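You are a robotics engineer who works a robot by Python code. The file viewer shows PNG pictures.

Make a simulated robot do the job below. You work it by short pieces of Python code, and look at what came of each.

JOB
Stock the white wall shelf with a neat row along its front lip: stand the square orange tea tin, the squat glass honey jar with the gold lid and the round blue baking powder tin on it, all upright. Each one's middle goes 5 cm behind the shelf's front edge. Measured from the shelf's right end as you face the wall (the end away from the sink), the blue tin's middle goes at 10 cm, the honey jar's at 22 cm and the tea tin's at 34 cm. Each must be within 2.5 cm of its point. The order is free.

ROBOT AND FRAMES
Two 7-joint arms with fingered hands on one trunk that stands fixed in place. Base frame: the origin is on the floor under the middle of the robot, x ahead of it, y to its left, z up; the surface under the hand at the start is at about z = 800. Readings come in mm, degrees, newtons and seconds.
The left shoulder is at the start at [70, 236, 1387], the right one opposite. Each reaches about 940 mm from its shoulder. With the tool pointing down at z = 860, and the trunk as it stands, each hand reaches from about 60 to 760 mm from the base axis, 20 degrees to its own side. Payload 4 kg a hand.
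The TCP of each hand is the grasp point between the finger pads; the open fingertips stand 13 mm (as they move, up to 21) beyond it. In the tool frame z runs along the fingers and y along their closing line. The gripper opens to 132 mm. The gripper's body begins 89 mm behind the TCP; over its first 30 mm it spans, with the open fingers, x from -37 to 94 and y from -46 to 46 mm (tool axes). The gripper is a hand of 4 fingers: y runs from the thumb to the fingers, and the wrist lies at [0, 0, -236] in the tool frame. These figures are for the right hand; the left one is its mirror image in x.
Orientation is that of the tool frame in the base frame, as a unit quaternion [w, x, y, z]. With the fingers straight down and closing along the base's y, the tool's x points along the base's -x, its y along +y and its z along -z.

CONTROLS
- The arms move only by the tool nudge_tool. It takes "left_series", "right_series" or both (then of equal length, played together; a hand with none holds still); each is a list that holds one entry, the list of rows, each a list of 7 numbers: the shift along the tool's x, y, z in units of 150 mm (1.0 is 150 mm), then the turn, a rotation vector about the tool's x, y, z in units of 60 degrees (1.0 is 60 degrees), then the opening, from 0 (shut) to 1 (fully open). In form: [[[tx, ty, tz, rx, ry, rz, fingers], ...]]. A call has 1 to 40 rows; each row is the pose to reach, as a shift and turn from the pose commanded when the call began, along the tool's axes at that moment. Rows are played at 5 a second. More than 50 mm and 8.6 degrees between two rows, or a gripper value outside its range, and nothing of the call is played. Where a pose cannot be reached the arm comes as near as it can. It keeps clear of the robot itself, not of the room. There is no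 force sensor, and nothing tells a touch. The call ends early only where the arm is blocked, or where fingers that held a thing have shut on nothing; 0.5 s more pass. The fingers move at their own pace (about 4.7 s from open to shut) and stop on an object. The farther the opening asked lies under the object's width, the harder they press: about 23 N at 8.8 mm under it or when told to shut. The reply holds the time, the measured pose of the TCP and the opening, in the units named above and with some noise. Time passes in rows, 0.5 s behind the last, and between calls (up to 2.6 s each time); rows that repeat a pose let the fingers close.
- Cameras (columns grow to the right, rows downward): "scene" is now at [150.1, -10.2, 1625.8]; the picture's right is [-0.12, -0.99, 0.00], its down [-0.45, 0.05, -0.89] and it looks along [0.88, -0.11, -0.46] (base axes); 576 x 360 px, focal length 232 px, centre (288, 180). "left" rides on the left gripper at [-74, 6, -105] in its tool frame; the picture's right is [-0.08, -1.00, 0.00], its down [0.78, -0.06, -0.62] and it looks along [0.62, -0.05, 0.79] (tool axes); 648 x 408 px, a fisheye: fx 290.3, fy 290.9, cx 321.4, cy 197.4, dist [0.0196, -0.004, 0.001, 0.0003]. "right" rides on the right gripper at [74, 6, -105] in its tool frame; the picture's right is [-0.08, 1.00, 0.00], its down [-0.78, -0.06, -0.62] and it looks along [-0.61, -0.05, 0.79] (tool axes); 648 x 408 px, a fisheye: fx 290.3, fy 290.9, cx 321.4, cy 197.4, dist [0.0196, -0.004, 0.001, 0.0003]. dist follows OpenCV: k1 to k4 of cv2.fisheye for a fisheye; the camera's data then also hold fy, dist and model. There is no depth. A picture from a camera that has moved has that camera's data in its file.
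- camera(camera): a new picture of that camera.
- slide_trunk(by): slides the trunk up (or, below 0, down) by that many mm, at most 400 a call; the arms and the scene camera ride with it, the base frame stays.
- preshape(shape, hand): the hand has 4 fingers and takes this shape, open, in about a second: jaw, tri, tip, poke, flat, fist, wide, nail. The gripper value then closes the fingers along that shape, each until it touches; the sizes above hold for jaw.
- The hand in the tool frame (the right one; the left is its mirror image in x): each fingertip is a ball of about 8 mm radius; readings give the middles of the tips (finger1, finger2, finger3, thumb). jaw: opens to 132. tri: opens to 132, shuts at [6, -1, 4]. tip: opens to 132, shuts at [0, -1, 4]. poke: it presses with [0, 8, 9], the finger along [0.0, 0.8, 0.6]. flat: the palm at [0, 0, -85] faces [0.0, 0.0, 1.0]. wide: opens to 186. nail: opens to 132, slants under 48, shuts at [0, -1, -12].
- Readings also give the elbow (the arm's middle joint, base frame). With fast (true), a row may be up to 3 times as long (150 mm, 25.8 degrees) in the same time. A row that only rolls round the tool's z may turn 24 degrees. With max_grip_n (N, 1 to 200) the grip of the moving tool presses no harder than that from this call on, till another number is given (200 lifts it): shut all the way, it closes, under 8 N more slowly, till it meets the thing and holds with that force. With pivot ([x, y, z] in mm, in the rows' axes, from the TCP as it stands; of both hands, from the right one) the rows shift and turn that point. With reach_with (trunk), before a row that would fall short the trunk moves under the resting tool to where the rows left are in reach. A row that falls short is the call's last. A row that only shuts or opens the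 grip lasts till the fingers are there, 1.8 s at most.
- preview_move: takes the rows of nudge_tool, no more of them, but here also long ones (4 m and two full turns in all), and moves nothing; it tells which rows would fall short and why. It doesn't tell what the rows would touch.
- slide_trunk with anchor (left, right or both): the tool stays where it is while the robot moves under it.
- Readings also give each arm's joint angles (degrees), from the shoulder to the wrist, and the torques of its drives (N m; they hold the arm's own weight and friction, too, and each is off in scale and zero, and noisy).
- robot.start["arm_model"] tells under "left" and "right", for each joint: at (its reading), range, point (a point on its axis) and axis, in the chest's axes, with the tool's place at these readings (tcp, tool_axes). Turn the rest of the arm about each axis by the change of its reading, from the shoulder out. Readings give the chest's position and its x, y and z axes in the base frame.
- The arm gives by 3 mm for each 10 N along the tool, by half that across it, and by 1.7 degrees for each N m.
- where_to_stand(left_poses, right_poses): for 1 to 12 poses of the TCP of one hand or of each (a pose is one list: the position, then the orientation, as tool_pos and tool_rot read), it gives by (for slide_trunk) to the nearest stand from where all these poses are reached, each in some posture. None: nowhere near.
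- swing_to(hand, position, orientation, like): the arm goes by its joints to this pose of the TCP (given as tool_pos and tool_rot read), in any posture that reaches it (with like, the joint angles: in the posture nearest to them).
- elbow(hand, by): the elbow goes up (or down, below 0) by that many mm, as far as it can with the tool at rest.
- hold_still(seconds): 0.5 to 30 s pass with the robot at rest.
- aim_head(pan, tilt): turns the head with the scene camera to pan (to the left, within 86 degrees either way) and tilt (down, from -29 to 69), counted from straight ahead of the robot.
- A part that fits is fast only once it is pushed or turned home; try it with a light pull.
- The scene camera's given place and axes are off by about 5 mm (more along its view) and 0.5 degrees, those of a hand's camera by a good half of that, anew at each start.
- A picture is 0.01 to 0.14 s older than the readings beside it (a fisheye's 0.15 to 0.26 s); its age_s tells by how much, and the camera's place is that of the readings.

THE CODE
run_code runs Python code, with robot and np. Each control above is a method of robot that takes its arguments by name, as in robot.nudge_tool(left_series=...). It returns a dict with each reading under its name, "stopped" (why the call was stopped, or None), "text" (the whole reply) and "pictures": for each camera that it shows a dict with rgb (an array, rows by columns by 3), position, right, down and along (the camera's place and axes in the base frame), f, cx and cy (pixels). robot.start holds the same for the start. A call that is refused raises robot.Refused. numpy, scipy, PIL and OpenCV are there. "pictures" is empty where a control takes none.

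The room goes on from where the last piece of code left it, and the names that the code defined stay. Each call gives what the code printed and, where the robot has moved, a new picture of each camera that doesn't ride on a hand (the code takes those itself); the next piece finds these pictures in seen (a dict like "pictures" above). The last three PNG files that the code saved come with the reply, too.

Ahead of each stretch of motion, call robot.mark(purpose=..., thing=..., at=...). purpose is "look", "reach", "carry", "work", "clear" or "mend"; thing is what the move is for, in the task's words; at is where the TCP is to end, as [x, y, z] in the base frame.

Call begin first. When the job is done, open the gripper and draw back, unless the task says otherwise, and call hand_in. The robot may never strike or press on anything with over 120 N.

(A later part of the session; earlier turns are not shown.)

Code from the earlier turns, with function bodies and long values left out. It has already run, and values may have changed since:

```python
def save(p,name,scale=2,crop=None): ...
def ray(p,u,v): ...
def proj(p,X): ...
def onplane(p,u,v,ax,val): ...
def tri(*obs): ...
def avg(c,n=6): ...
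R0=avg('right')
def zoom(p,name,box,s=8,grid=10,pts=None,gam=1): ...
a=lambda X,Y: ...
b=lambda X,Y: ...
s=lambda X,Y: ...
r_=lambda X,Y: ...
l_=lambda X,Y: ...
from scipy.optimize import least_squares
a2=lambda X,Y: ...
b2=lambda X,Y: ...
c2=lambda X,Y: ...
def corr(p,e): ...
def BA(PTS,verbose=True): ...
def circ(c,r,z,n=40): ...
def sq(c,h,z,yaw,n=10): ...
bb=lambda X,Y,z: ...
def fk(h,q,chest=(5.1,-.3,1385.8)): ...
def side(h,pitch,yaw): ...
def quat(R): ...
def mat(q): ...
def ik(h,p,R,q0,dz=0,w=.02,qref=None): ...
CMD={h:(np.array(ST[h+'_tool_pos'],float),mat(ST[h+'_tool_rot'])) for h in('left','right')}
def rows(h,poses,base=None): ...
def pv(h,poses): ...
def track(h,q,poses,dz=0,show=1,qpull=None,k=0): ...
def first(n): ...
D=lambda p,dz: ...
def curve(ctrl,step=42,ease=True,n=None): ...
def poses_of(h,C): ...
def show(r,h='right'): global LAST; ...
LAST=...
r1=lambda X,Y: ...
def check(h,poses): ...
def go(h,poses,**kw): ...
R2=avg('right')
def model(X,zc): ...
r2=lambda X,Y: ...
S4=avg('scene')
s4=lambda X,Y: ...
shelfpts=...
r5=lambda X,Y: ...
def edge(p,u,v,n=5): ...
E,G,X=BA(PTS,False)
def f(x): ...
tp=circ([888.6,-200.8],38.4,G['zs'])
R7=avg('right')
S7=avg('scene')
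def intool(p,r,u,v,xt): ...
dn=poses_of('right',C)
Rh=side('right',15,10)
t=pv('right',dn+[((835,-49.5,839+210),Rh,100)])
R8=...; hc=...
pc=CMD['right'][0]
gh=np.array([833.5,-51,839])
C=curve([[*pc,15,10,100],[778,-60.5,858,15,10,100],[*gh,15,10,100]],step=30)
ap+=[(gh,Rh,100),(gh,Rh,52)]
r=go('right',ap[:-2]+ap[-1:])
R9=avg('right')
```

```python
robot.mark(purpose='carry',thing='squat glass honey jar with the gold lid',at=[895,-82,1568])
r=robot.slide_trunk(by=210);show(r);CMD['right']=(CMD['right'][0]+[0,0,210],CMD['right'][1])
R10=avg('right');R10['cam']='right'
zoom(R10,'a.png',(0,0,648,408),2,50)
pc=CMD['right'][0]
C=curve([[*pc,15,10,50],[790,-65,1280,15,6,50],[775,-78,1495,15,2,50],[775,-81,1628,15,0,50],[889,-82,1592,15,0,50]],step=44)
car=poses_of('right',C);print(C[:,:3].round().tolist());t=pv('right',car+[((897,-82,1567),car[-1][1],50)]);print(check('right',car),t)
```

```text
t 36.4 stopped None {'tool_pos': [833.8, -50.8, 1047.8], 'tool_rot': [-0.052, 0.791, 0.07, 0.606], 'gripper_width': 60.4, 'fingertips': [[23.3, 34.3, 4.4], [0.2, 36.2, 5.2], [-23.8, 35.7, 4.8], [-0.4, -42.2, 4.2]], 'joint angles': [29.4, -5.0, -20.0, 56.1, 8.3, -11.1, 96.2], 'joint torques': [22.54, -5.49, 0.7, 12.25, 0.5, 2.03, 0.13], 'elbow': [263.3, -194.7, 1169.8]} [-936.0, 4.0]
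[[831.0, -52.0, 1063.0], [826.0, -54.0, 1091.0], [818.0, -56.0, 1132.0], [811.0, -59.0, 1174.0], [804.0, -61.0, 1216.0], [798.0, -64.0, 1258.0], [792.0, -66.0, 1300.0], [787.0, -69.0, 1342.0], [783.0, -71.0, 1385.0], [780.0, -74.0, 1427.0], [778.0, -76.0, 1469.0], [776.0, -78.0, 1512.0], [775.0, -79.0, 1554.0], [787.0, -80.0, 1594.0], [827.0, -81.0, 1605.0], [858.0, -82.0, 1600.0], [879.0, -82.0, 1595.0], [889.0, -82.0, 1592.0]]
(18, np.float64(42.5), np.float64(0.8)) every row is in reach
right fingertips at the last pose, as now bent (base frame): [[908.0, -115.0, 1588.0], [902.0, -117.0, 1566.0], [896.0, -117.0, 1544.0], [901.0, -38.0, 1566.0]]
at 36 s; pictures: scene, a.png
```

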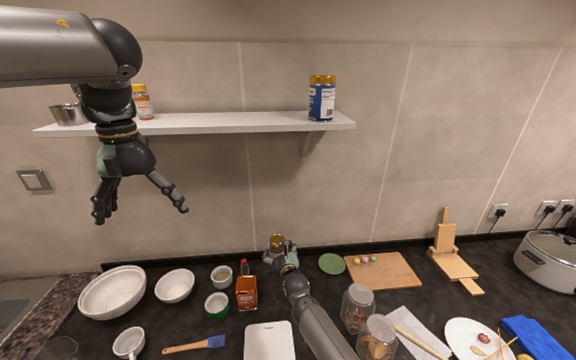

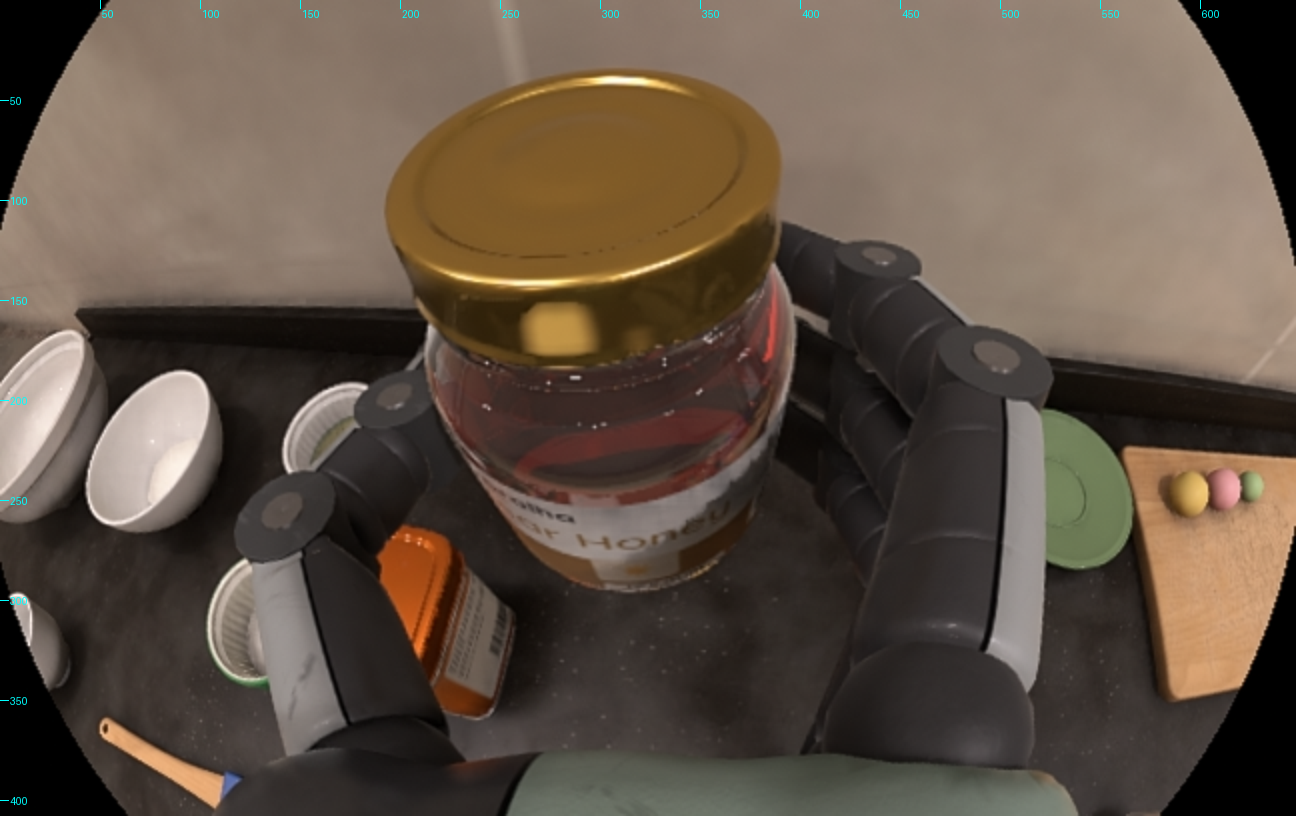

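```python
def fitcirc(p,px,r,x0,n=(0,0,1)):
    n=np.array(n,float);n/=np.linalg.norm(n)
    def f(x):
        out=[]
        for u,v in px:
            o,d=ray(p,u/2,v/2);P_=o+d*((x-o)@n)/(d@n);out.append(np.linalg.norm(P_-x)-r)
        return out
    s_=least_squares(f,x0);return s_.x,s_.fun.round(1)
R9c=corr(R9,E['right']);R10c=corr(R10,E['right'])
l9,e=fitcirc(R9c,[(391,190),(620,66),(783,138),(560,258),(690,228),(480,96)],28,[828,-50,898]);print(l9.round(1),e)
b9=onplane(R9c,635/2,597/2,2,803);print(b9.round(1))
dz=R10['position'][2]-R9['position'][2]
for tl in(0,3,6):
    n=[-np.sin(np.radians(tl)),0,np.cos(np.radians(tl))]
    l10,e=fitcirc(R10c,[(386,208),(620,70),(781,152),(555,283),(690,250),(480,100)],28,[826,-50,1106],n);print(tl,(l10-[0,0,dz]).round(1),e)
b10=onplane(R10c,635/2,590/2,2,801+dz);print(b10.round(1))
```

```text
[826.3 -51.6 900.6] [-0.1 -0.5  0.3 -0.1 -0.1  0.4]
[793.5 -56.4 803. ]
0 [821.9 -51.4 901.1] [-0.9  0.2 -0.7  0.7  0.3  0.4]
3 [824.5 -50.2 899.1] [ 0.3 -0.8  0.8 -0.5 -0.2  0.4]
6 [826.6 -49.1 897.4] [ 1.3 -1.7  2.  -1.6 -0.5  0.1]
[ 795.4  -55.2 1011.9]
at 36 s; pictures: none, as the robot has not moved
```

```python
pc=CMD['right'][0]
C=curve([[*pc,15,10,52],[790,-65,1280,16,6,52],[775,-78,1495,16,2,52],[775,-81,1628,16.5,0,52],[888,-81.5,1590,17.5,0,52]],step=44)
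car=poses_of('right',C);t=pv('right',car+[((895,-82,1567),car[-1][1],52)]);print(check('right',car),t)
if t.startswith('every row'):
    r=go('right',car)
    R11=avg('right');R11['cam']='right';S11=avg('scene');S11['cam']='scene'
    th=circ([888.6,-80.8],35,G['zs'])
    zoom(corr(R11,E['right']),'a.png',(0,0,648,408),2,50,pts=np.r_[shelfpts(G),th])
    zoom(corr(S11,E['scene']),'b.png',(250,65,360,140),12,pts=np.r_[shelfpts(G),th])
```

```text
(18, np.float64(42.4), np.float64(0.8)) every row is in reach
right fingertips at the last pose, as now bent (base frame): [[907.0, -115.0, 1588.0], [900.0, -117.0, 1566.0], [893.0, -117.0, 1544.0], [899.0, -38.0, 1566.0]]
t 40.5 stopped None {'tool_pos': [888.5, -78.9, 1589.1], 'tool_rot': [-0.001, 0.808, 0.003, 0.59], 'gripper_width': 60.4, 'fingertips': [[23.3, 34.3, 4.4], [0.2, 36.2, 5.2], [-23.8, 35.7, 4.8], [-0.4, -42.2, 4.2]], 'joint angles': [79.0, -12.1, -13.2, 59.2, 25.6, -66.1, 80.9], 'joint torques': [28.81, -1.57, 0.38, 9.51, -0.26, 2.2, 0.13], 'elbow': [409.7, -155.0, 1422.3]} [-936.0, 4.0]
err [ 0.5  2.6 -0.9] [-0.11  0.23  0.34]
at 41 s; pictures: scene, a.png, b.png
```

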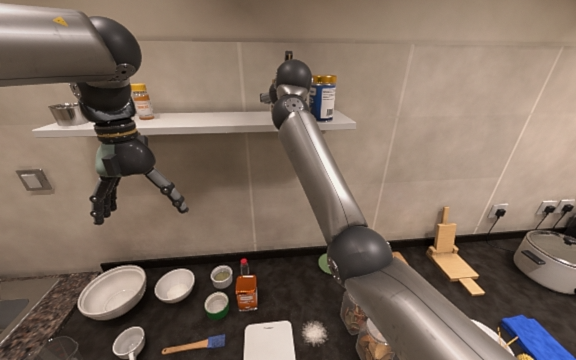

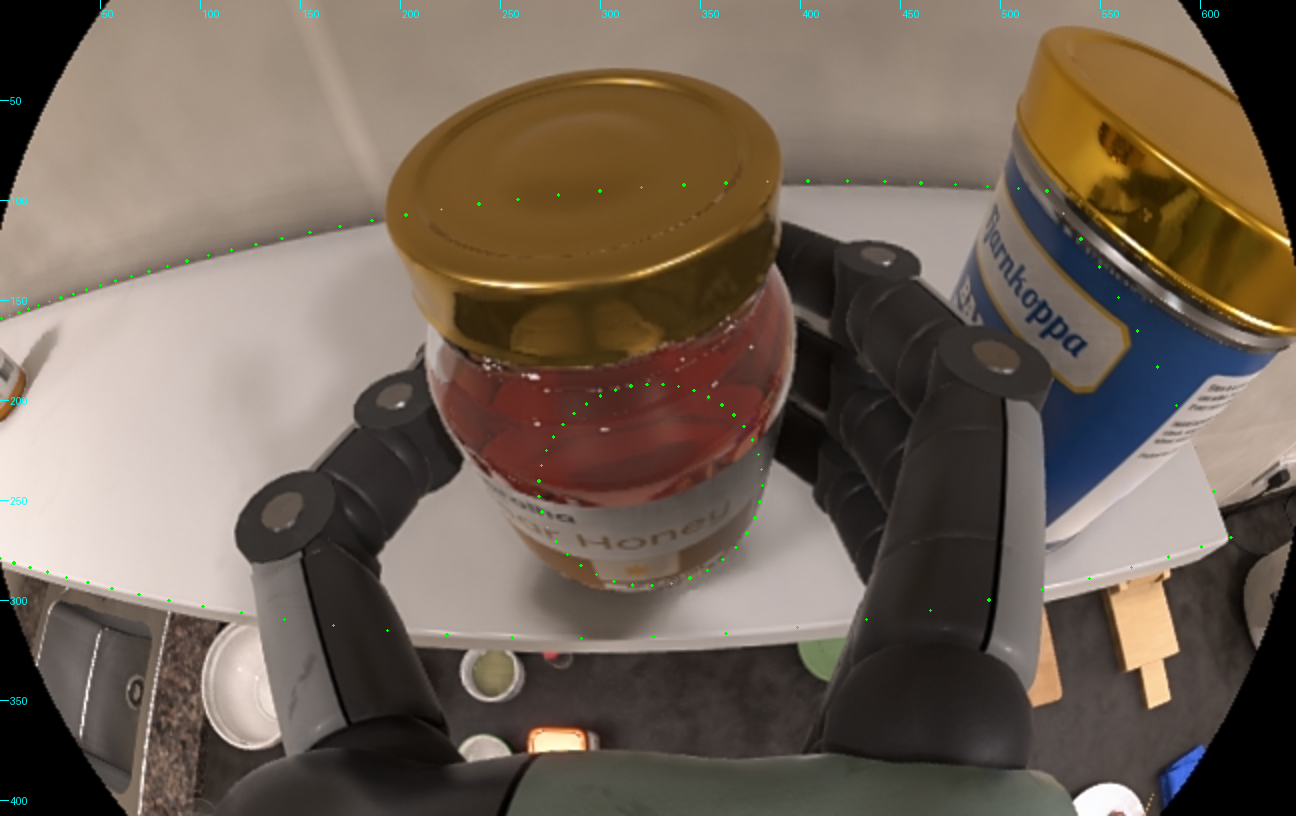

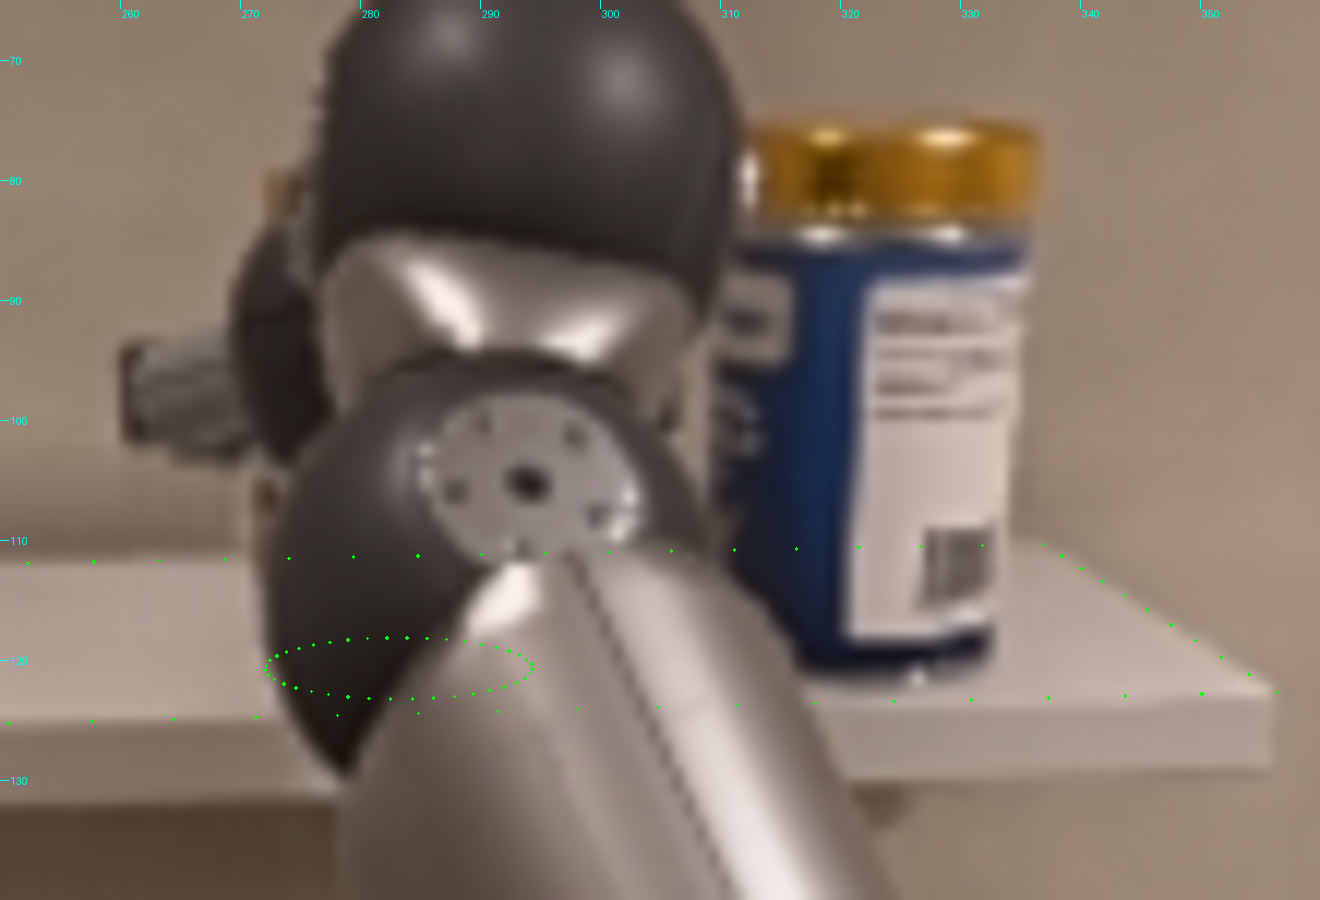

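```python
pc=CMD['right'][0]
C=curve([[*pc,17.5,0,52],[894.5,-82.3,1585,17.5,0,52],[894.5,-82.3,1567.5,17.5,0,52]],step=9)
r=go('right',poses_of('right',C))
R12=avg('right');R12['cam']='right'
zoom(corr(R12,E['right']),'a.png',(0,0,648,408),2,50,pts=np.r_[shelfpts(G),th])
```

```text
t 42.0 stopped None {'tool_pos': [895.7, -80.4, 1570.2], 'tool_rot': [-0.001, 0.806, 0.004, 0.592], 'gripper_width': 60.4, 'fingertips': [[23.3, 34.3, 4.4], [0.2, 36.2, 5.2], [-23.8, 35.7, 4.8], [-0.4, -42.2, 4.2]], 'joint angles': [76.7, -11.5, -13.4, 59.6, 23.7, -64.1, 82.6], 'joint torques': [25.82, -1.93, 1.32, 7.11, -0.1, 1.11, 0.19], 'elbow': [408.9, -159.4, 1408.8]} [-936.0, 4.0]
err [1.2 1.9 2.7] [-0.18 -0.09  0.44]
at 42 s; pictures: scene, a.png
```

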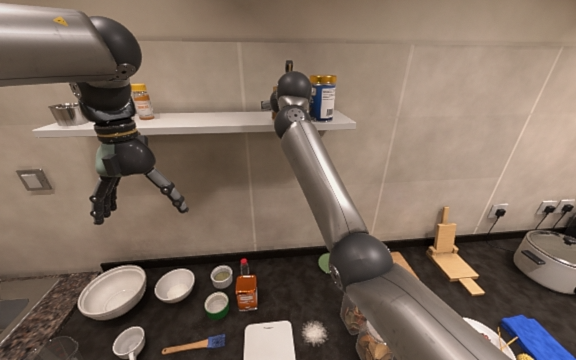

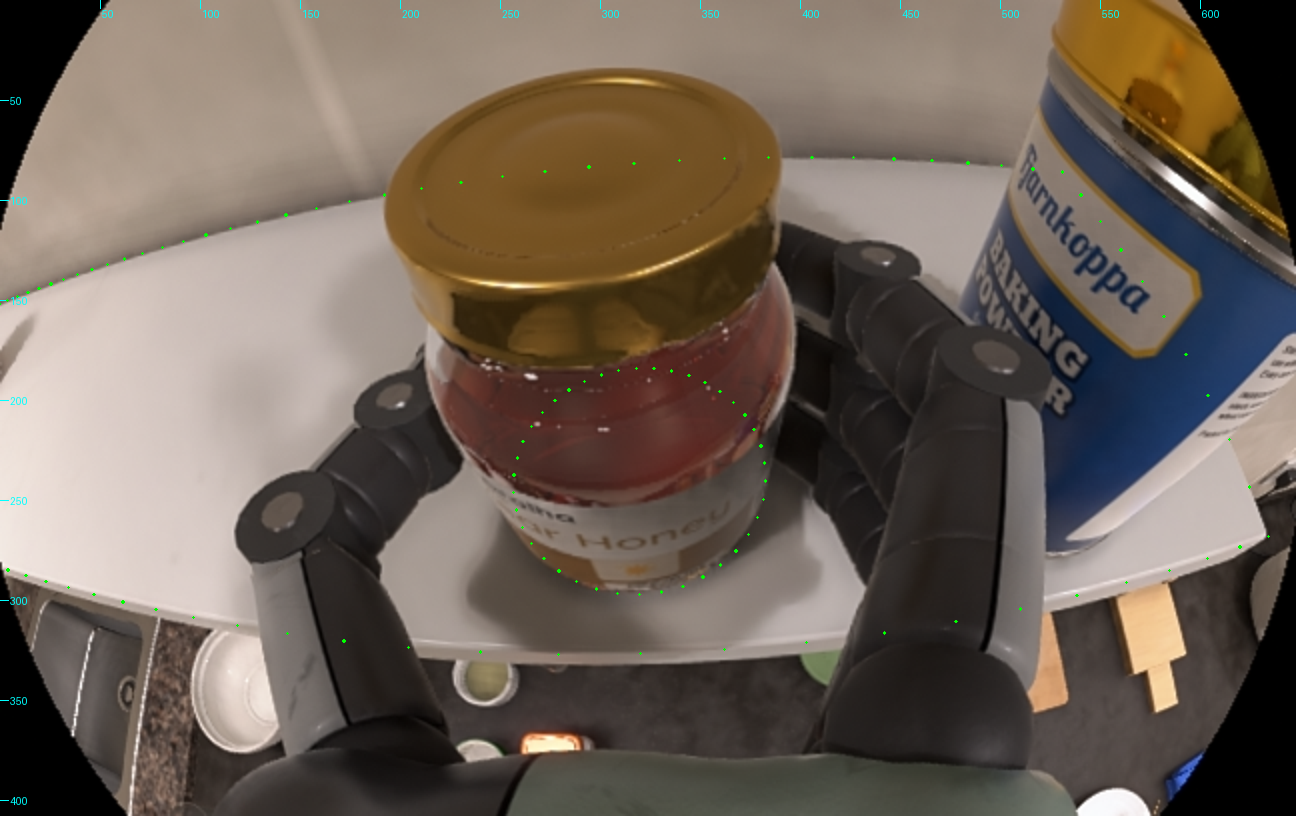

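```python
pc=CMD['right'][0]
robot.mark(purpose='clear',thing='squat glass honey jar with the gold lid',at=[790,-81,1577])
C=curve([[*pc,17.5,0,94],[790,-81,1577,15,0,94]],step=36)
r=go('right',[(*CMD['right'],94)]+poses_of('right',C))
R13=avg('right');R13['cam']='right'
zoom(corr(R13,E['right']),'a.png',(0,0,648,408),2,50,pts=np.r_[shelfpts(G),th,tp])
pc=CMD['right'][0]
for drop in(220,250,280):
  for pitch in(12,15):
    Rt=side('right',pitch,0)
    C=curve([[*pc,15,0,94],[768,-70,1520,15,0,98],[715,79,935+drop,pitch,0,108]],step=44)
    dn=poses_of('right',C)
    up=poses_of('right',curve([[803,79,862+drop,pitch,0,60],[780,62,1310,pitch,0,60],[772,43,1520,pitch,0,60],[772,39,1645,pitch,0,60],[888,39,1612,pitch,0,60]],step=44))
    print(drop,pitch,len(dn),pv('right',dn+[((803,79,862+drop),Rt,108)]+up+[((893,39,1590),Rt,60)]).split('\n')[0])
print(LAST['left_tool_pos'],LAST['left_elbow'])
```

```text
t 45.0 stopped None {'tool_pos': [790.5, -80.5, 1577.2], 'tool_rot': [0.0, 0.794, 0.001, 0.608], 'gripper_width': 94.6, 'fingertips': [[23.3, 55.1, 6.2], [0.0, 54.2, 5.1], [-22.6, 55.1, 5.9], [0.4, -56.9, 3.3]], 'joint angles': [68.8, -2.5, -29.2, 87.8, 39.3, -81.7, 79.9], 'joint torques': [22.66, -2.84, 3.75, 4.21, -0.27, 0.81, 0.12], 'elbow': [403.7, -206.7, 1357.2]} [-936.0, 4.0]
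err [0.5 0.5 0.2] [-0.07  0.11  0.09]
220 12 13 every row is in reach
220 15 13 every row is in reach
250 12 13 every row is in reach
250 15 13 every row is in reach
280 12 12 every row is in reach
280 15 12 every row is in reach
[583.4, 236.4, 1424.0] [293.6, 329.5, 1706.2]
at 45 s; pictures: scene, a.png
```

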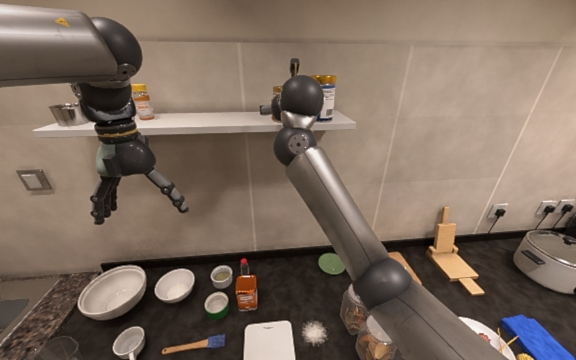

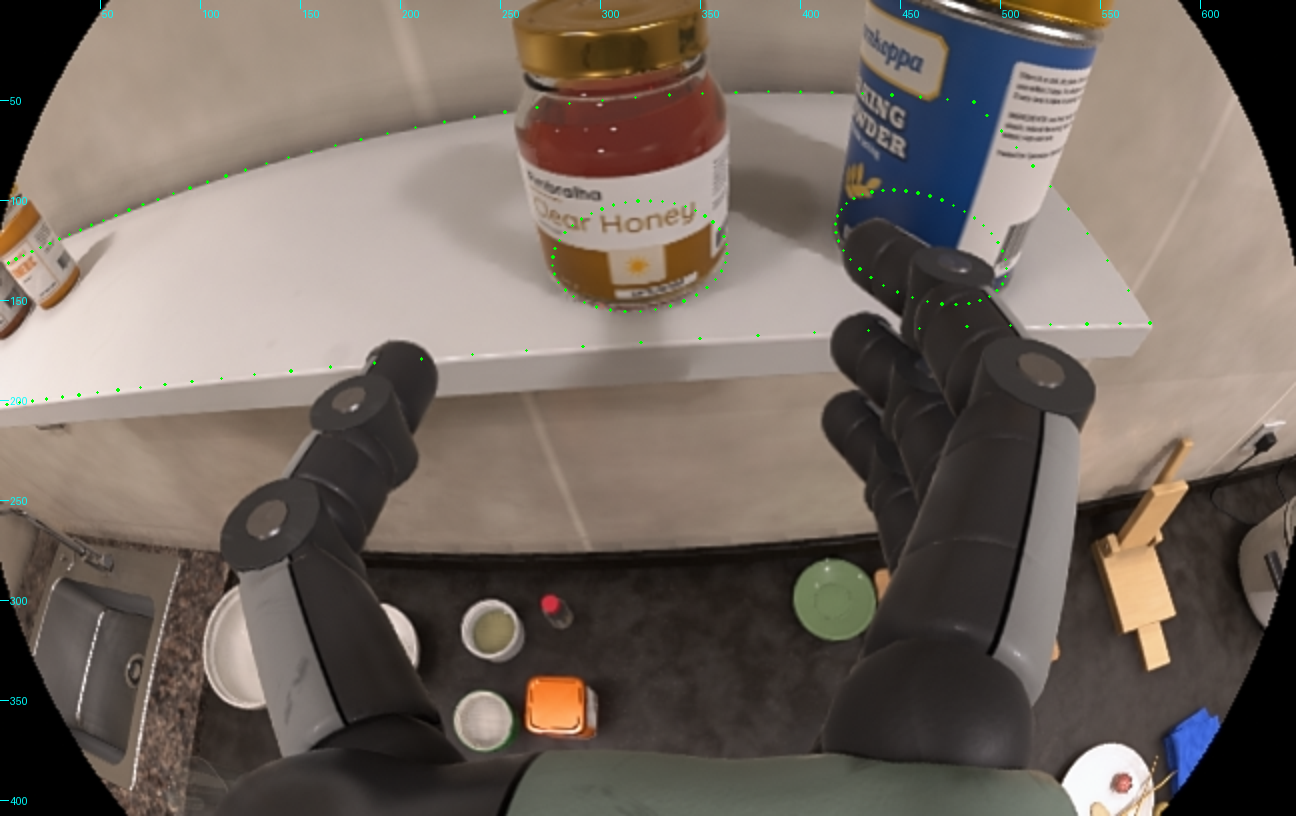

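```python
R8c=corr(R8,E['right']);Rc=corr(R0,E['right']);R13c=corr(R13,E['right'])
print(X['gram'],X['tea'])
print('ramekin rim',onplane(Rc,255+1205/7,85+215/7,2,X['gram'][2]).round(1),onplane(Rc,255+1423/7,85+200/7,2,X['gram'][2]).round(1))
print('lid lower rim',onplane(R8c,270/2,372/2,0,761).round(1),'right face bottom',onplane(R8c,440/2,478/2,2,801).round(1),onplane(R8c,467/2,395/2,2,801).round(1),onplane(R10c,497/2,706/2,2,801).round(1),onplane(R10c,517/2,625/2,2,801).round(1))
zoom(R8c,'a.png',(40,80,260,270),5,20,pts=np.r_[circ(X['gram'],45,X['gram'][2]),sq(X['tea'],39,914,0),sq(X['tea'],38,801,0)])
zoom(R13c,'b.png',(210,290,320,385),10,20,pts=np.r_[circ(X['gram'],45,X['gram'][2]),sq(X['tea'],39,914,0),sq(X['tea'],38,801,0)])
```

```text
[779.45930145 199.84849023 845.79420558] [799.84628543  79.02448092 914.62124855]
ramekin rim [781.  155.  845.8] [774.7 245.5 845.8]
lid lower rim [761.   70.6 895.6] right face bottom [776.9  42.1 801. ] [825.3  44.8 801. ] [773.3  43.2 801. ] [826.1  42.9 801. ]
at 45 s; pictures: a.png, b.png
```

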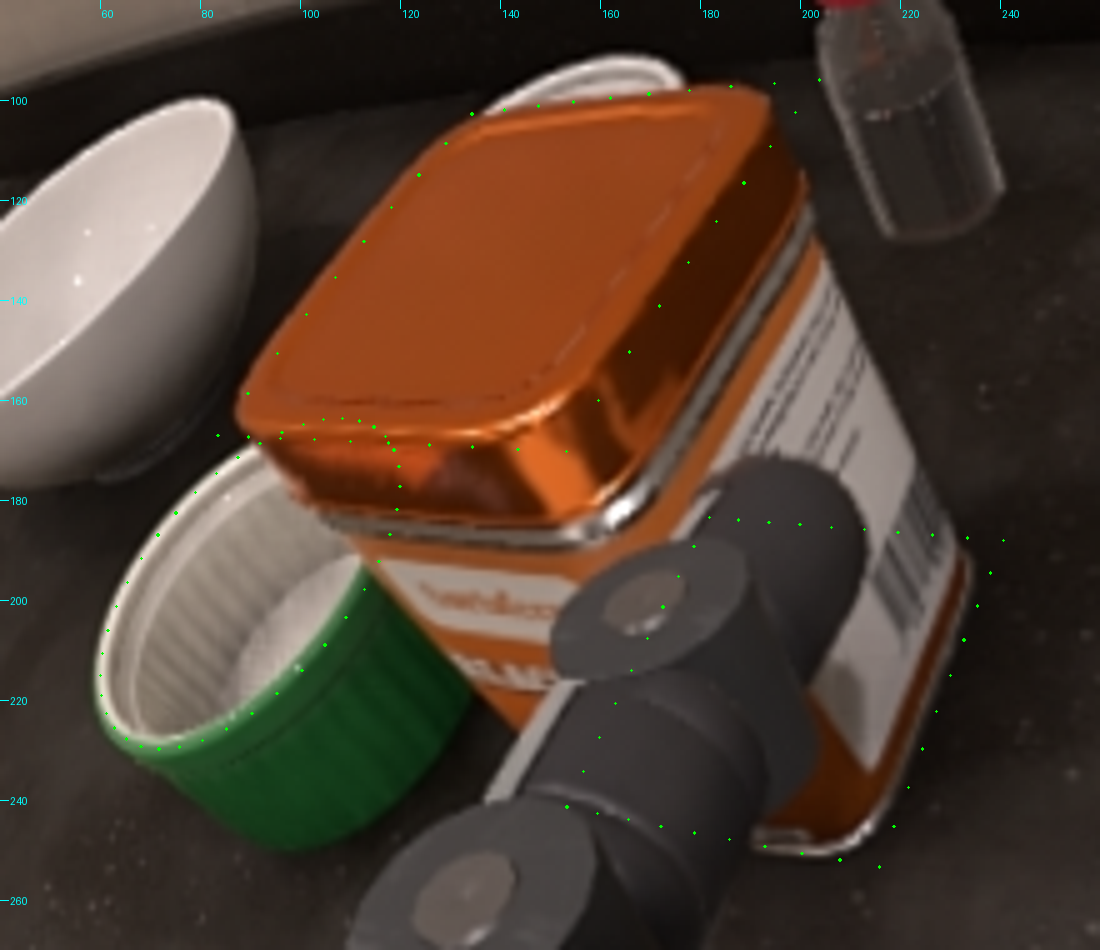

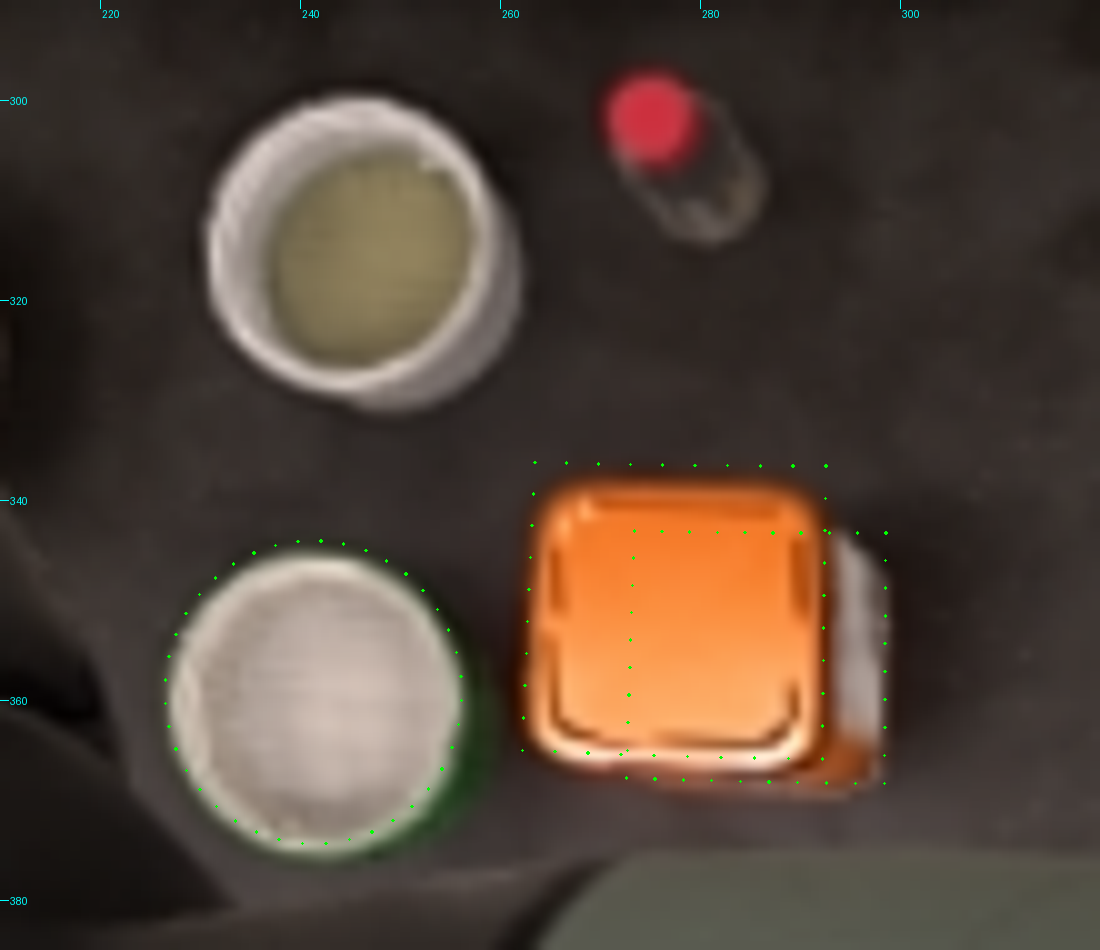

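```python
drop=240;Rt=side('right',13,0);pc=CMD['right'][0]
C=curve([[*pc,15,0,94],[770,-70,1520,15,0,98],[720,79,935+drop,13,0,102]],step=44)
dn=poses_of('right',C);t=pv('right',dn+[((800,79,861+drop),Rt,102)]);print(check('right',dn),t)
if t.startswith('every row'):
    robot.mark(purpose='reach',thing='square orange tea tin',at=[798,79,861])
    r=go('right',dn)
    if not r['stopped'] and r['right_elbow'][2]-drop>900:
        r=robot.slide_trunk(by=-drop);show(r);CMD['right']=(CMD['right'][0]+[0,0,-drop],CMD['right'][1])
        R14=avg('right');R14['cam']='right'
        zoom(corr(R14,E['right']),'a.png',(0,0,648,408),2,50,pts=np.r_[circ(X['gram'],45,X['gram'][2]),sq(X['tea'],39,914,0),sq(X['tea'],38,801,0)])
```

```text
(13, np.float64(41.8), np.float64(0.2)) every row is in reach
right fingertips at the last pose, as now bent (base frame): [[811.0, 25.0, 1122.0], [805.0, 26.0, 1100.0], [801.0, 25.0, 1077.0], [804.0, 137.0, 1100.0]]
t 48.7 stopped None {'tool_pos': [719.5, 77.8, 1176.7], 'tool_rot': [0.0, 0.782, 0.001, 0.624], 'gripper_width': 100.6, 'fingertips': [[22.7, 58.3, 5.4], [0.2, 59.1, 5.0], [-22.4, 58.0, 5.0], [0.0, -60.4, 4.1]], 'joint angles': [39.1, -2.6, -69.8, 76.8, 59.2, -46.3, 104.1], 'joint torques': [17.19, -7.13, 4.92, 6.62, 0.46, 0.78, 0.12], 'elbow': [296.7, -189.2, 1196.4]} [-936.0, 4.0]
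err [-0.5 -1.2  1.7] [-0.07 -0.18  0.09]
t 52.2 stopped None {'tool_pos': [719.3, 78.3, 934.8], 'tool_rot': [0.0, 0.782, 0.001, 0.624], 'gripper_width': 100.6, 'fingertips': [[22.7, 58.3, 5.4], [0.2, 59.1, 5.0], [-22.4, 58.0, 5.0], [0.0, -60.4, 4.1]], 'joint angles': [39.4, -2.5, -70.1, 76.7, 59.0, -46.6, 104.7], 'joint torques': [16.72, -7.88, 4.55, 6.11, 0.58, 0.97, 0.15], 'elbow': [298.6, -190.7, 955.8]} [-696.0, 244.0]
at 52 s; pictures: scene, a.png
```

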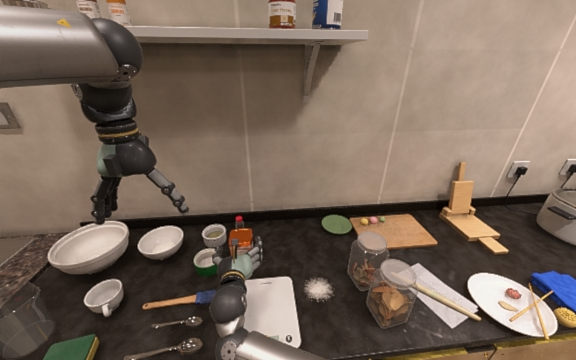

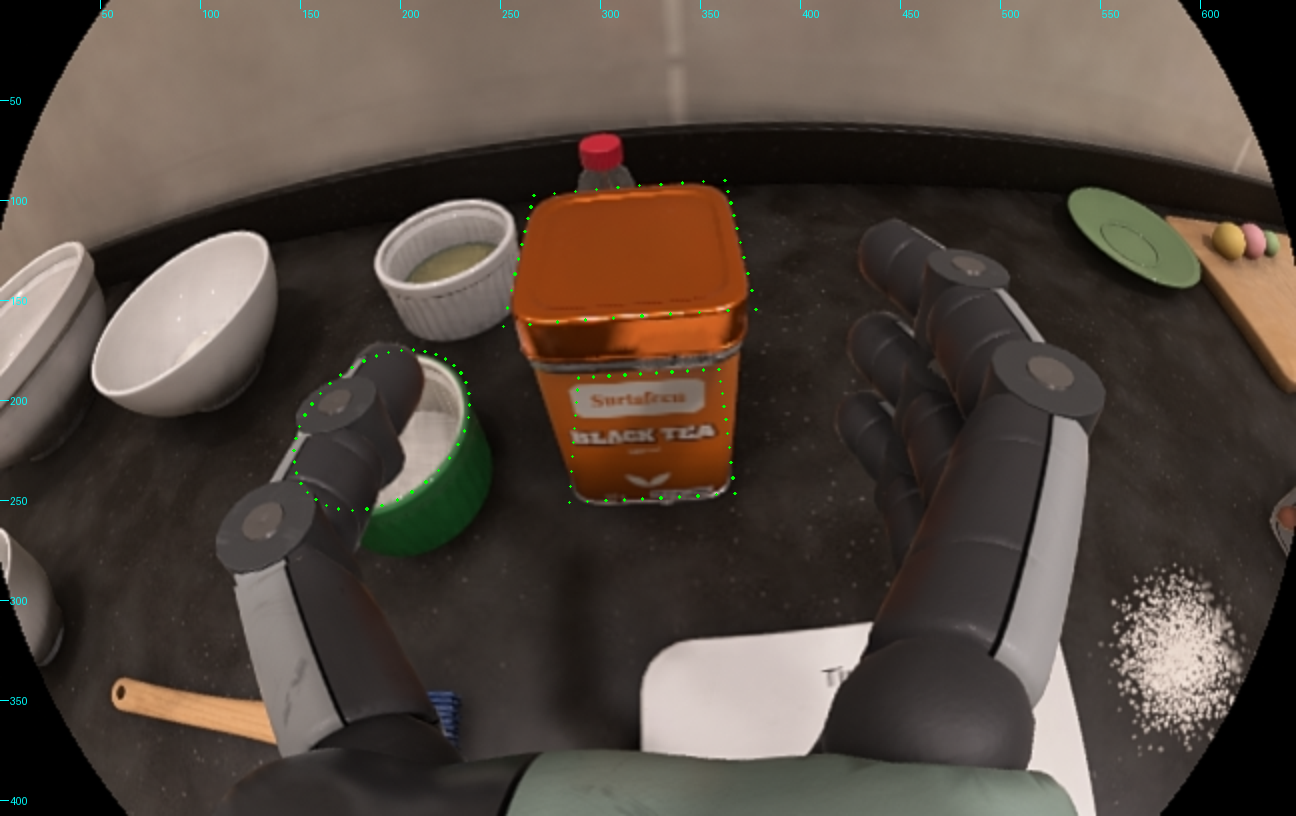

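```python
pc=CMD['right'][0];gt=np.array([797,78,861.])
C=curve([[*pc,13,0,102],[742,78.5,875,13,0,102],[*gt,13,0,102]],step=30)
r=go('right',poses_of('right',C)+[(gt,Rt,57)]);Gt=r
R15=avg('right');R15['cam']='right'
zoom(corr(R15,E['right']),'a.png',(0,0,648,408),2,50,pts=np.r_[circ(X['gram'],45,X['gram'][2]),sq(X['tea'],39,914,0),sq(X['tea'],38,801,0)])
```

```text
t 55.6 stopped None {'tool_pos': [797.9, 75.1, 860.8], 'tool_rot': [0.001, 0.782, 0.0, 0.624], 'gripper_width': 67.1, 'fingertips': [[23.3, 37.4, 5.0], [-0.2, 37.9, 4.5], [-22.5, 38.0, 4.9], [-0.2, -47.5, 3.4]], 'joint angles': [42.6, -10.1, -64.1, 47.0, 42.1, -30.7, 123.5], 'joint torques': [18.83, -7.72, 3.13, 6.17, 1.16, 0.61, 0.12], 'elbow': [309.7, -146.9, 977.9]} [-696.0, 244.0]
err [ 0.9 -2.9 -0.2] [-0.09 -0.18 -0.07]
at 56 s; pictures: scene, a.png
```

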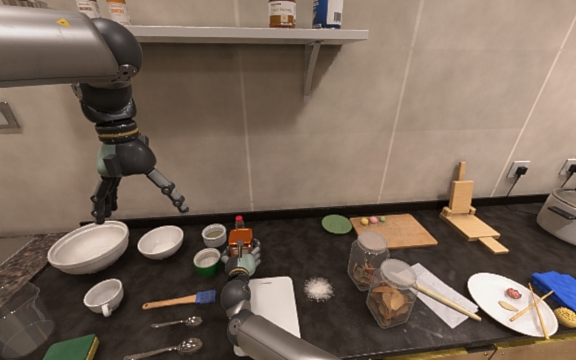

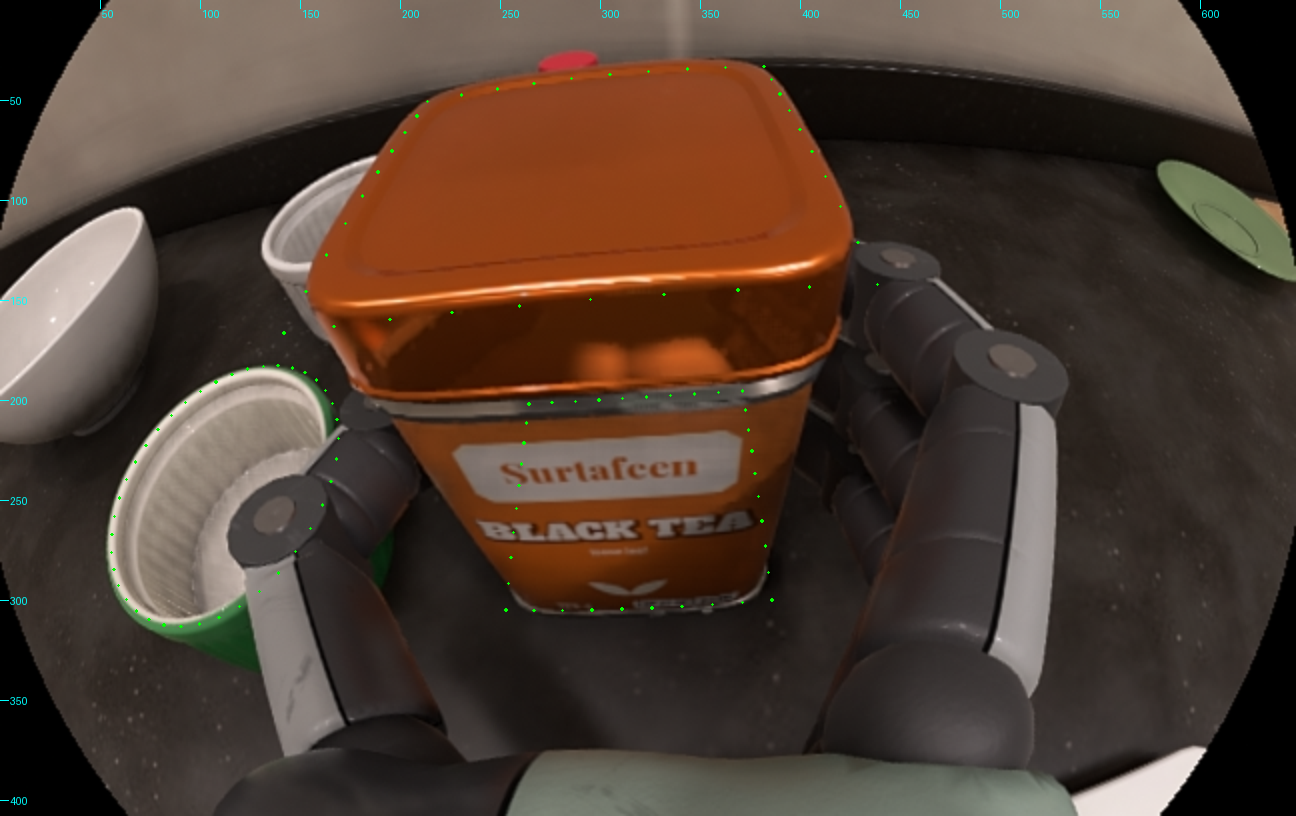

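```python
robot.mark(purpose='carry',thing='square orange tea tin',at=[887,35,1589])
r=robot.slide_trunk(by=drop);show(r);CMD['right']=(CMD['right'][0]+[0,0,drop],CMD['right'][1])
pc=CMD['right'][0]
C=curve([[*pc,13,0,57],[778,58,1310,13,0,57],[765,40,1520,13,0,57],[765,36,1648,13,0,57],[881,35,1611,13,0,57]],step=44)
car=poses_of('right',C);t=pv('right',car+[((887,35,1588),Rt,57)]);print(check('right',car),t)
if t.startswith('every row') and r['right_gripper_width']>64 and not r['stopped']:
    r=go('right',car)
    R16=avg('right');R16['cam']='right'
    tt=sq(np.array([888.6,39.2]),38,G['zs'],0)
    zoom(corr(R16,E['right']),'a.png',(0,0,648,408),2,50,pts=np.r_[shelfpts(G),th,tt])
```

```text
t 59.1 stopped None {'tool_pos': [798.4, 77.1, 1100.5], 'tool_rot': [0.001, 0.782, 0.0, 0.623], 'gripper_width': 67.1, 'fingertips': [[23.3, 37.4, 5.0], [-0.2, 37.9, 4.5], [-22.5, 38.0, 4.9], [-0.2, -47.5, 3.4]], 'joint angles': [42.5, -9.9, -64.5, 47.3, 42.2, -31.0, 123.7], 'joint torques': [21.51, -8.21, 3.59, 7.72, 1.64, 1.19, 0.14], 'elbow': [307.5, -149.1, 1218.3]} [-936.0, 4.0]
(17, np.float64(43.3), np.float64(0.0)) every row is in reach
right fingertips at the last pose, as now bent (base frame): [[898.0, -5.0, 1609.0], [892.0, -5.0, 1587.0], [887.0, -5.0, 1564.0], [890.0, 81.0, 1587.0]]
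t 63.9 stopped None {'tool_pos': [882.9, 31.6, 1613.5], 'tool_rot': [0.001, 0.782, 0.0, 0.624], 'gripper_width': 67.1, 'fingertips': [[23.3, 37.4, 5.0], [-0.2, 37.9, 4.5], [-22.5, 38.0, 4.9], [-0.2, -47.5, 3.4]], 'joint angles': [85.4, -16.8, -26.7, 47.5, 23.1, -60.5, 98.9], 'joint torques': [26.47, -1.91, 2.06, 7.89, 0.45, 1.43, 0.13], 'elbow': [400.1, -121.7, 1463.5]} [-936.0, 4.0]
err [ 1.9 -3.4  2.5] [-0.09 -0.18 -0.07]
at 64 s; pictures: scene, a.png
```

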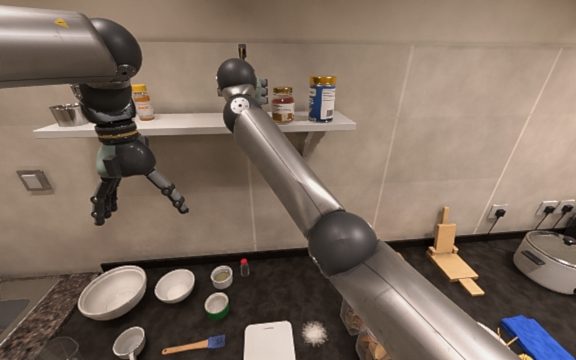

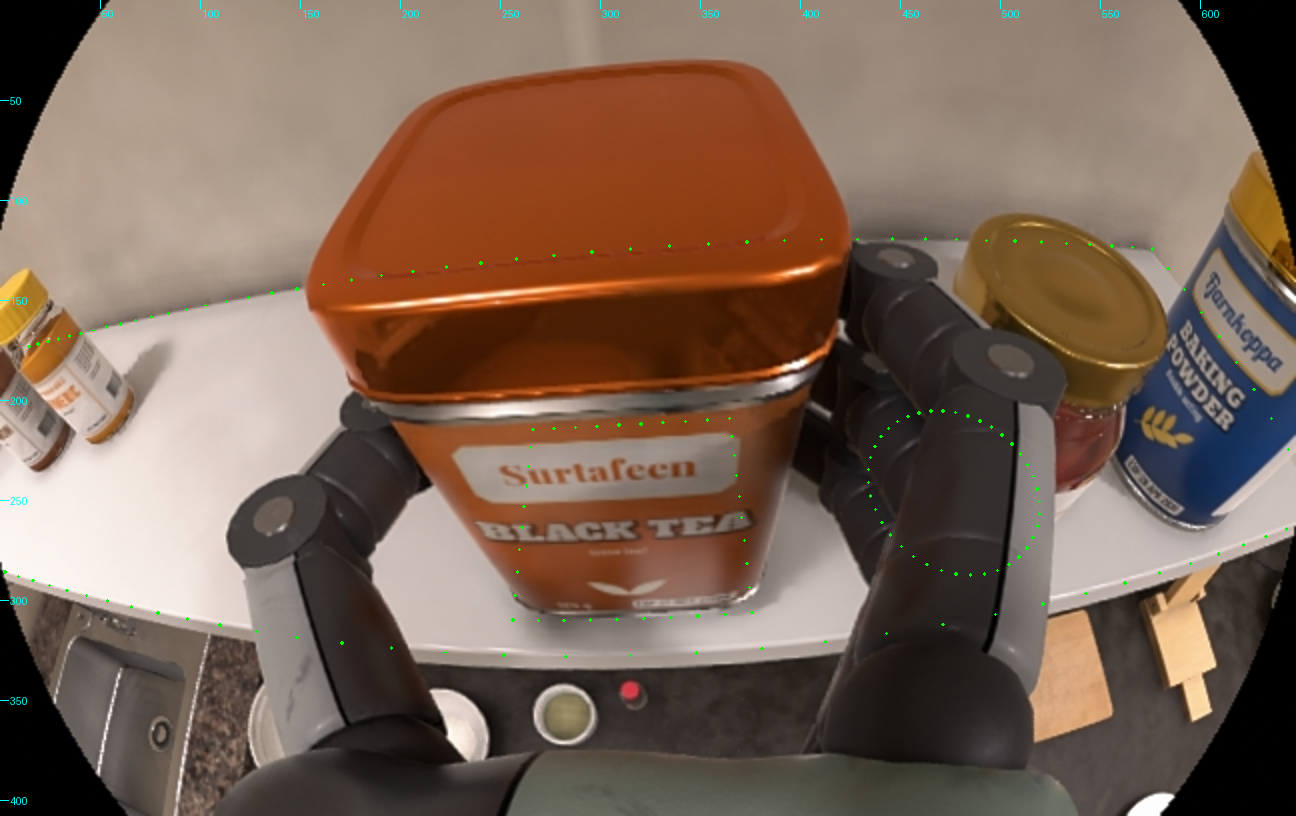

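```python
pc=CMD['right'][0]
C=curve([[*pc,13,0,57],[886,38,1606,13,0,57],[886,38,1587.3,13,0,57]],step=9)
r=go('right',poses_of('right',C))
R17=avg('right');R17['cam']='right'
zoom(corr(R17,E['right']),'a.png',(0,0,648,408),2,50,pts=np.r_[shelfpts(G),th,tt])
```

```text
t 65.4 stopped None {'tool_pos': [886.1, 34.5, 1591.8], 'tool_rot': [0.0, 0.78, 0.001, 0.625], 'gripper_width': 67.1, 'fingertips': [[23.3, 37.4, 5.0], [-0.2, 37.9, 4.5], [-22.5, 38.0, 4.9], [-0.2, -47.5, 3.4]], 'joint angles': [82.9, -16.8, -27.6, 48.1, 24.2, -58.6, 98.8], 'joint torques': [21.2, -2.65, 1.75, 5.64, 0.21, -0.06, 0.19], 'elbow': [403.3, -122.7, 1446.7]} [-936.0, 4.0]
err [ 0.1 -3.5  4.5] [-0.07 -0.41  0.09]
at 65 s; pictures: scene, a.png
```

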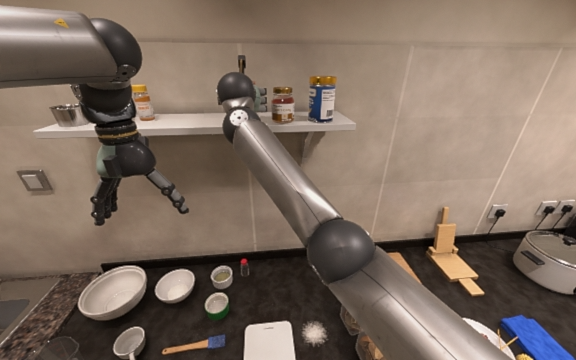

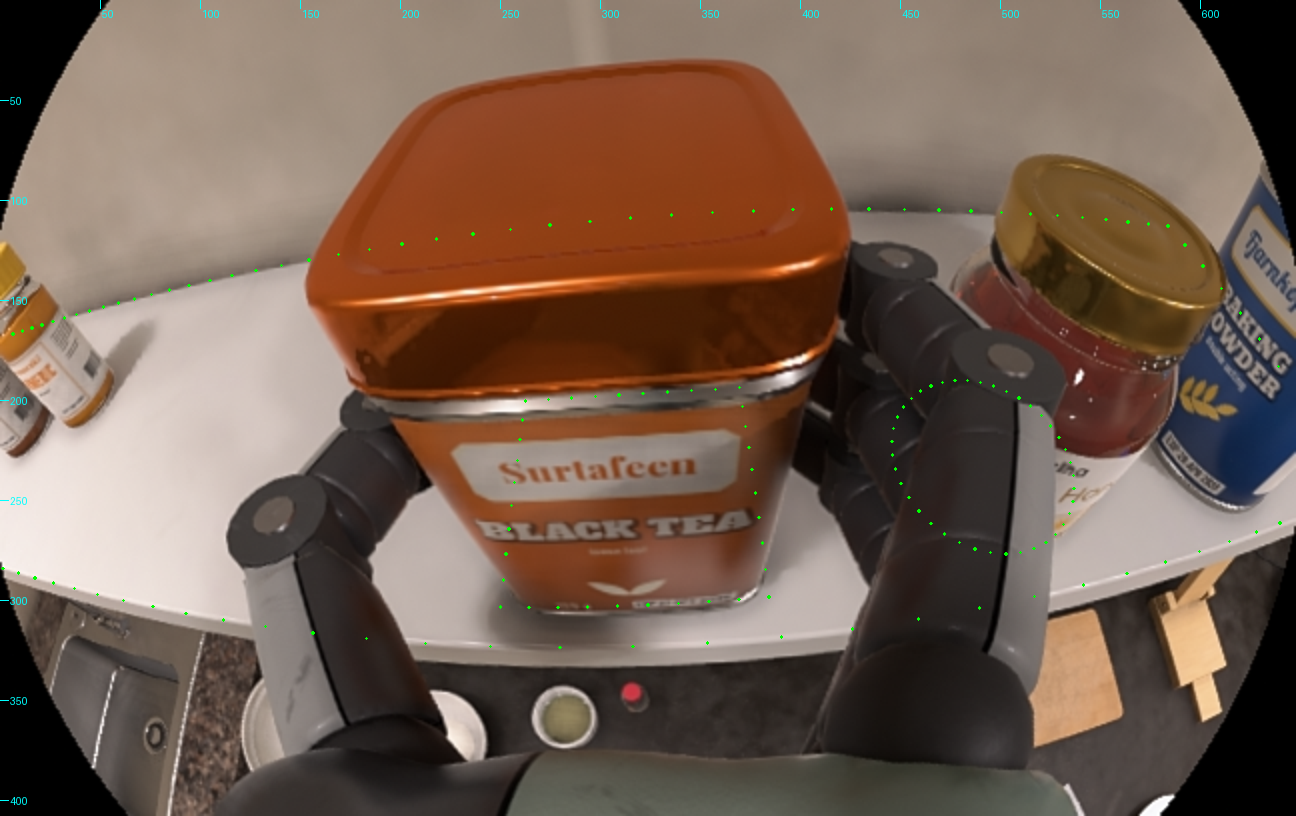

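```python
pc=CMD['right'][0]
C=curve([[*pc,13,0,96],[815,37,1593,13,0,96],[745,36,1595,13,0,100],[715,-25,1400,13,5,132]],step=40)
back=[(pc+[0,0,1],Rt,96)]
back=[(pc,Rt,96)]+poses_of('right',C);print(C.round().tolist())
t=pv('right',back);print(check('right',back),t)
if t.startswith('every row'):
    robot.mark(purpose='clear',thing='square orange tea tin',at=[715,-25,1400])
    r=go('right',back)
    S18=avg('scene');S18['cam']='scene'
    S18c=corr(S18,E['scene'])
    zoom(S18c,'a.png',(210,60,370,145),9,pts=np.r_[shelfpts(G),th,tt,tp])
    save(S18,'b.png',2.5);save(S4,'c.png',2.5)
```

```text
[[873.0, 38.0, 1588.0, 13.0, 0.0, 96.0], [848.0, 37.0, 1590.0, 13.0, 0.0, 96.0], [809.0, 37.0, 1593.0, 13.0, 0.0, 97.0], [772.0, 36.0, 1591.0, 13.0, 0.0, 99.0], [752.0, 26.0, 1561.0, 13.0, 1.0, 105.0], [740.0, 15.0, 1526.0, 13.0, 2.0, 111.0], [731.0, 3.0, 1490.0, 13.0, 3.0, 117.0], [724.0, -8.0, 1454.0, 13.0, 4.0, 123.0], [719.0, -16.0, 1427.0, 13.0, 4.0, 128.0], [716.0, -22.0, 1409.0, 13.0, 5.0, 131.0], [715.0, -25.0, 1400.0, 13.0, 5.0, 132.0]]
(12, np.float64(38.4), np.float64(0.9)) every row is in reach
right fingertips at the last pose, as now bent (base frame): [[729.0, -64.0, 1421.0], [724.0, -64.0, 1399.0], [719.0, -65.0, 1376.0], [714.0, 21.0, 1399.0]]
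t 70.2 stopped None {'tool_pos': [714.8, -25.7, 1398.5], 'tool_rot': [-0.028, 0.781, 0.034, 0.622], 'gripper_width': 132.1, 'fingertips': [[23.5, 74.7, 5.1], [-0.4, 73.9, 5.3], [-23.0, 74.0, 5.5], [0.2, -76.0, 4.3]], 'joint angles': [50.1, 12.3, -52.8, 108.8, 45.8, -74.0, 95.9], 'joint torques': [19.02, -2.41, 6.18, 4.45, 0.24, 0.89, 0.15], 'elbow': [347.6, -284.0, 1251.4]} [-936.0, 4.0]
err [-0.2 -0.7 -1.5] [ 0.09 -0.06  0.05]
at 70 s; pictures: scene, a.png, b.png, c.png
```

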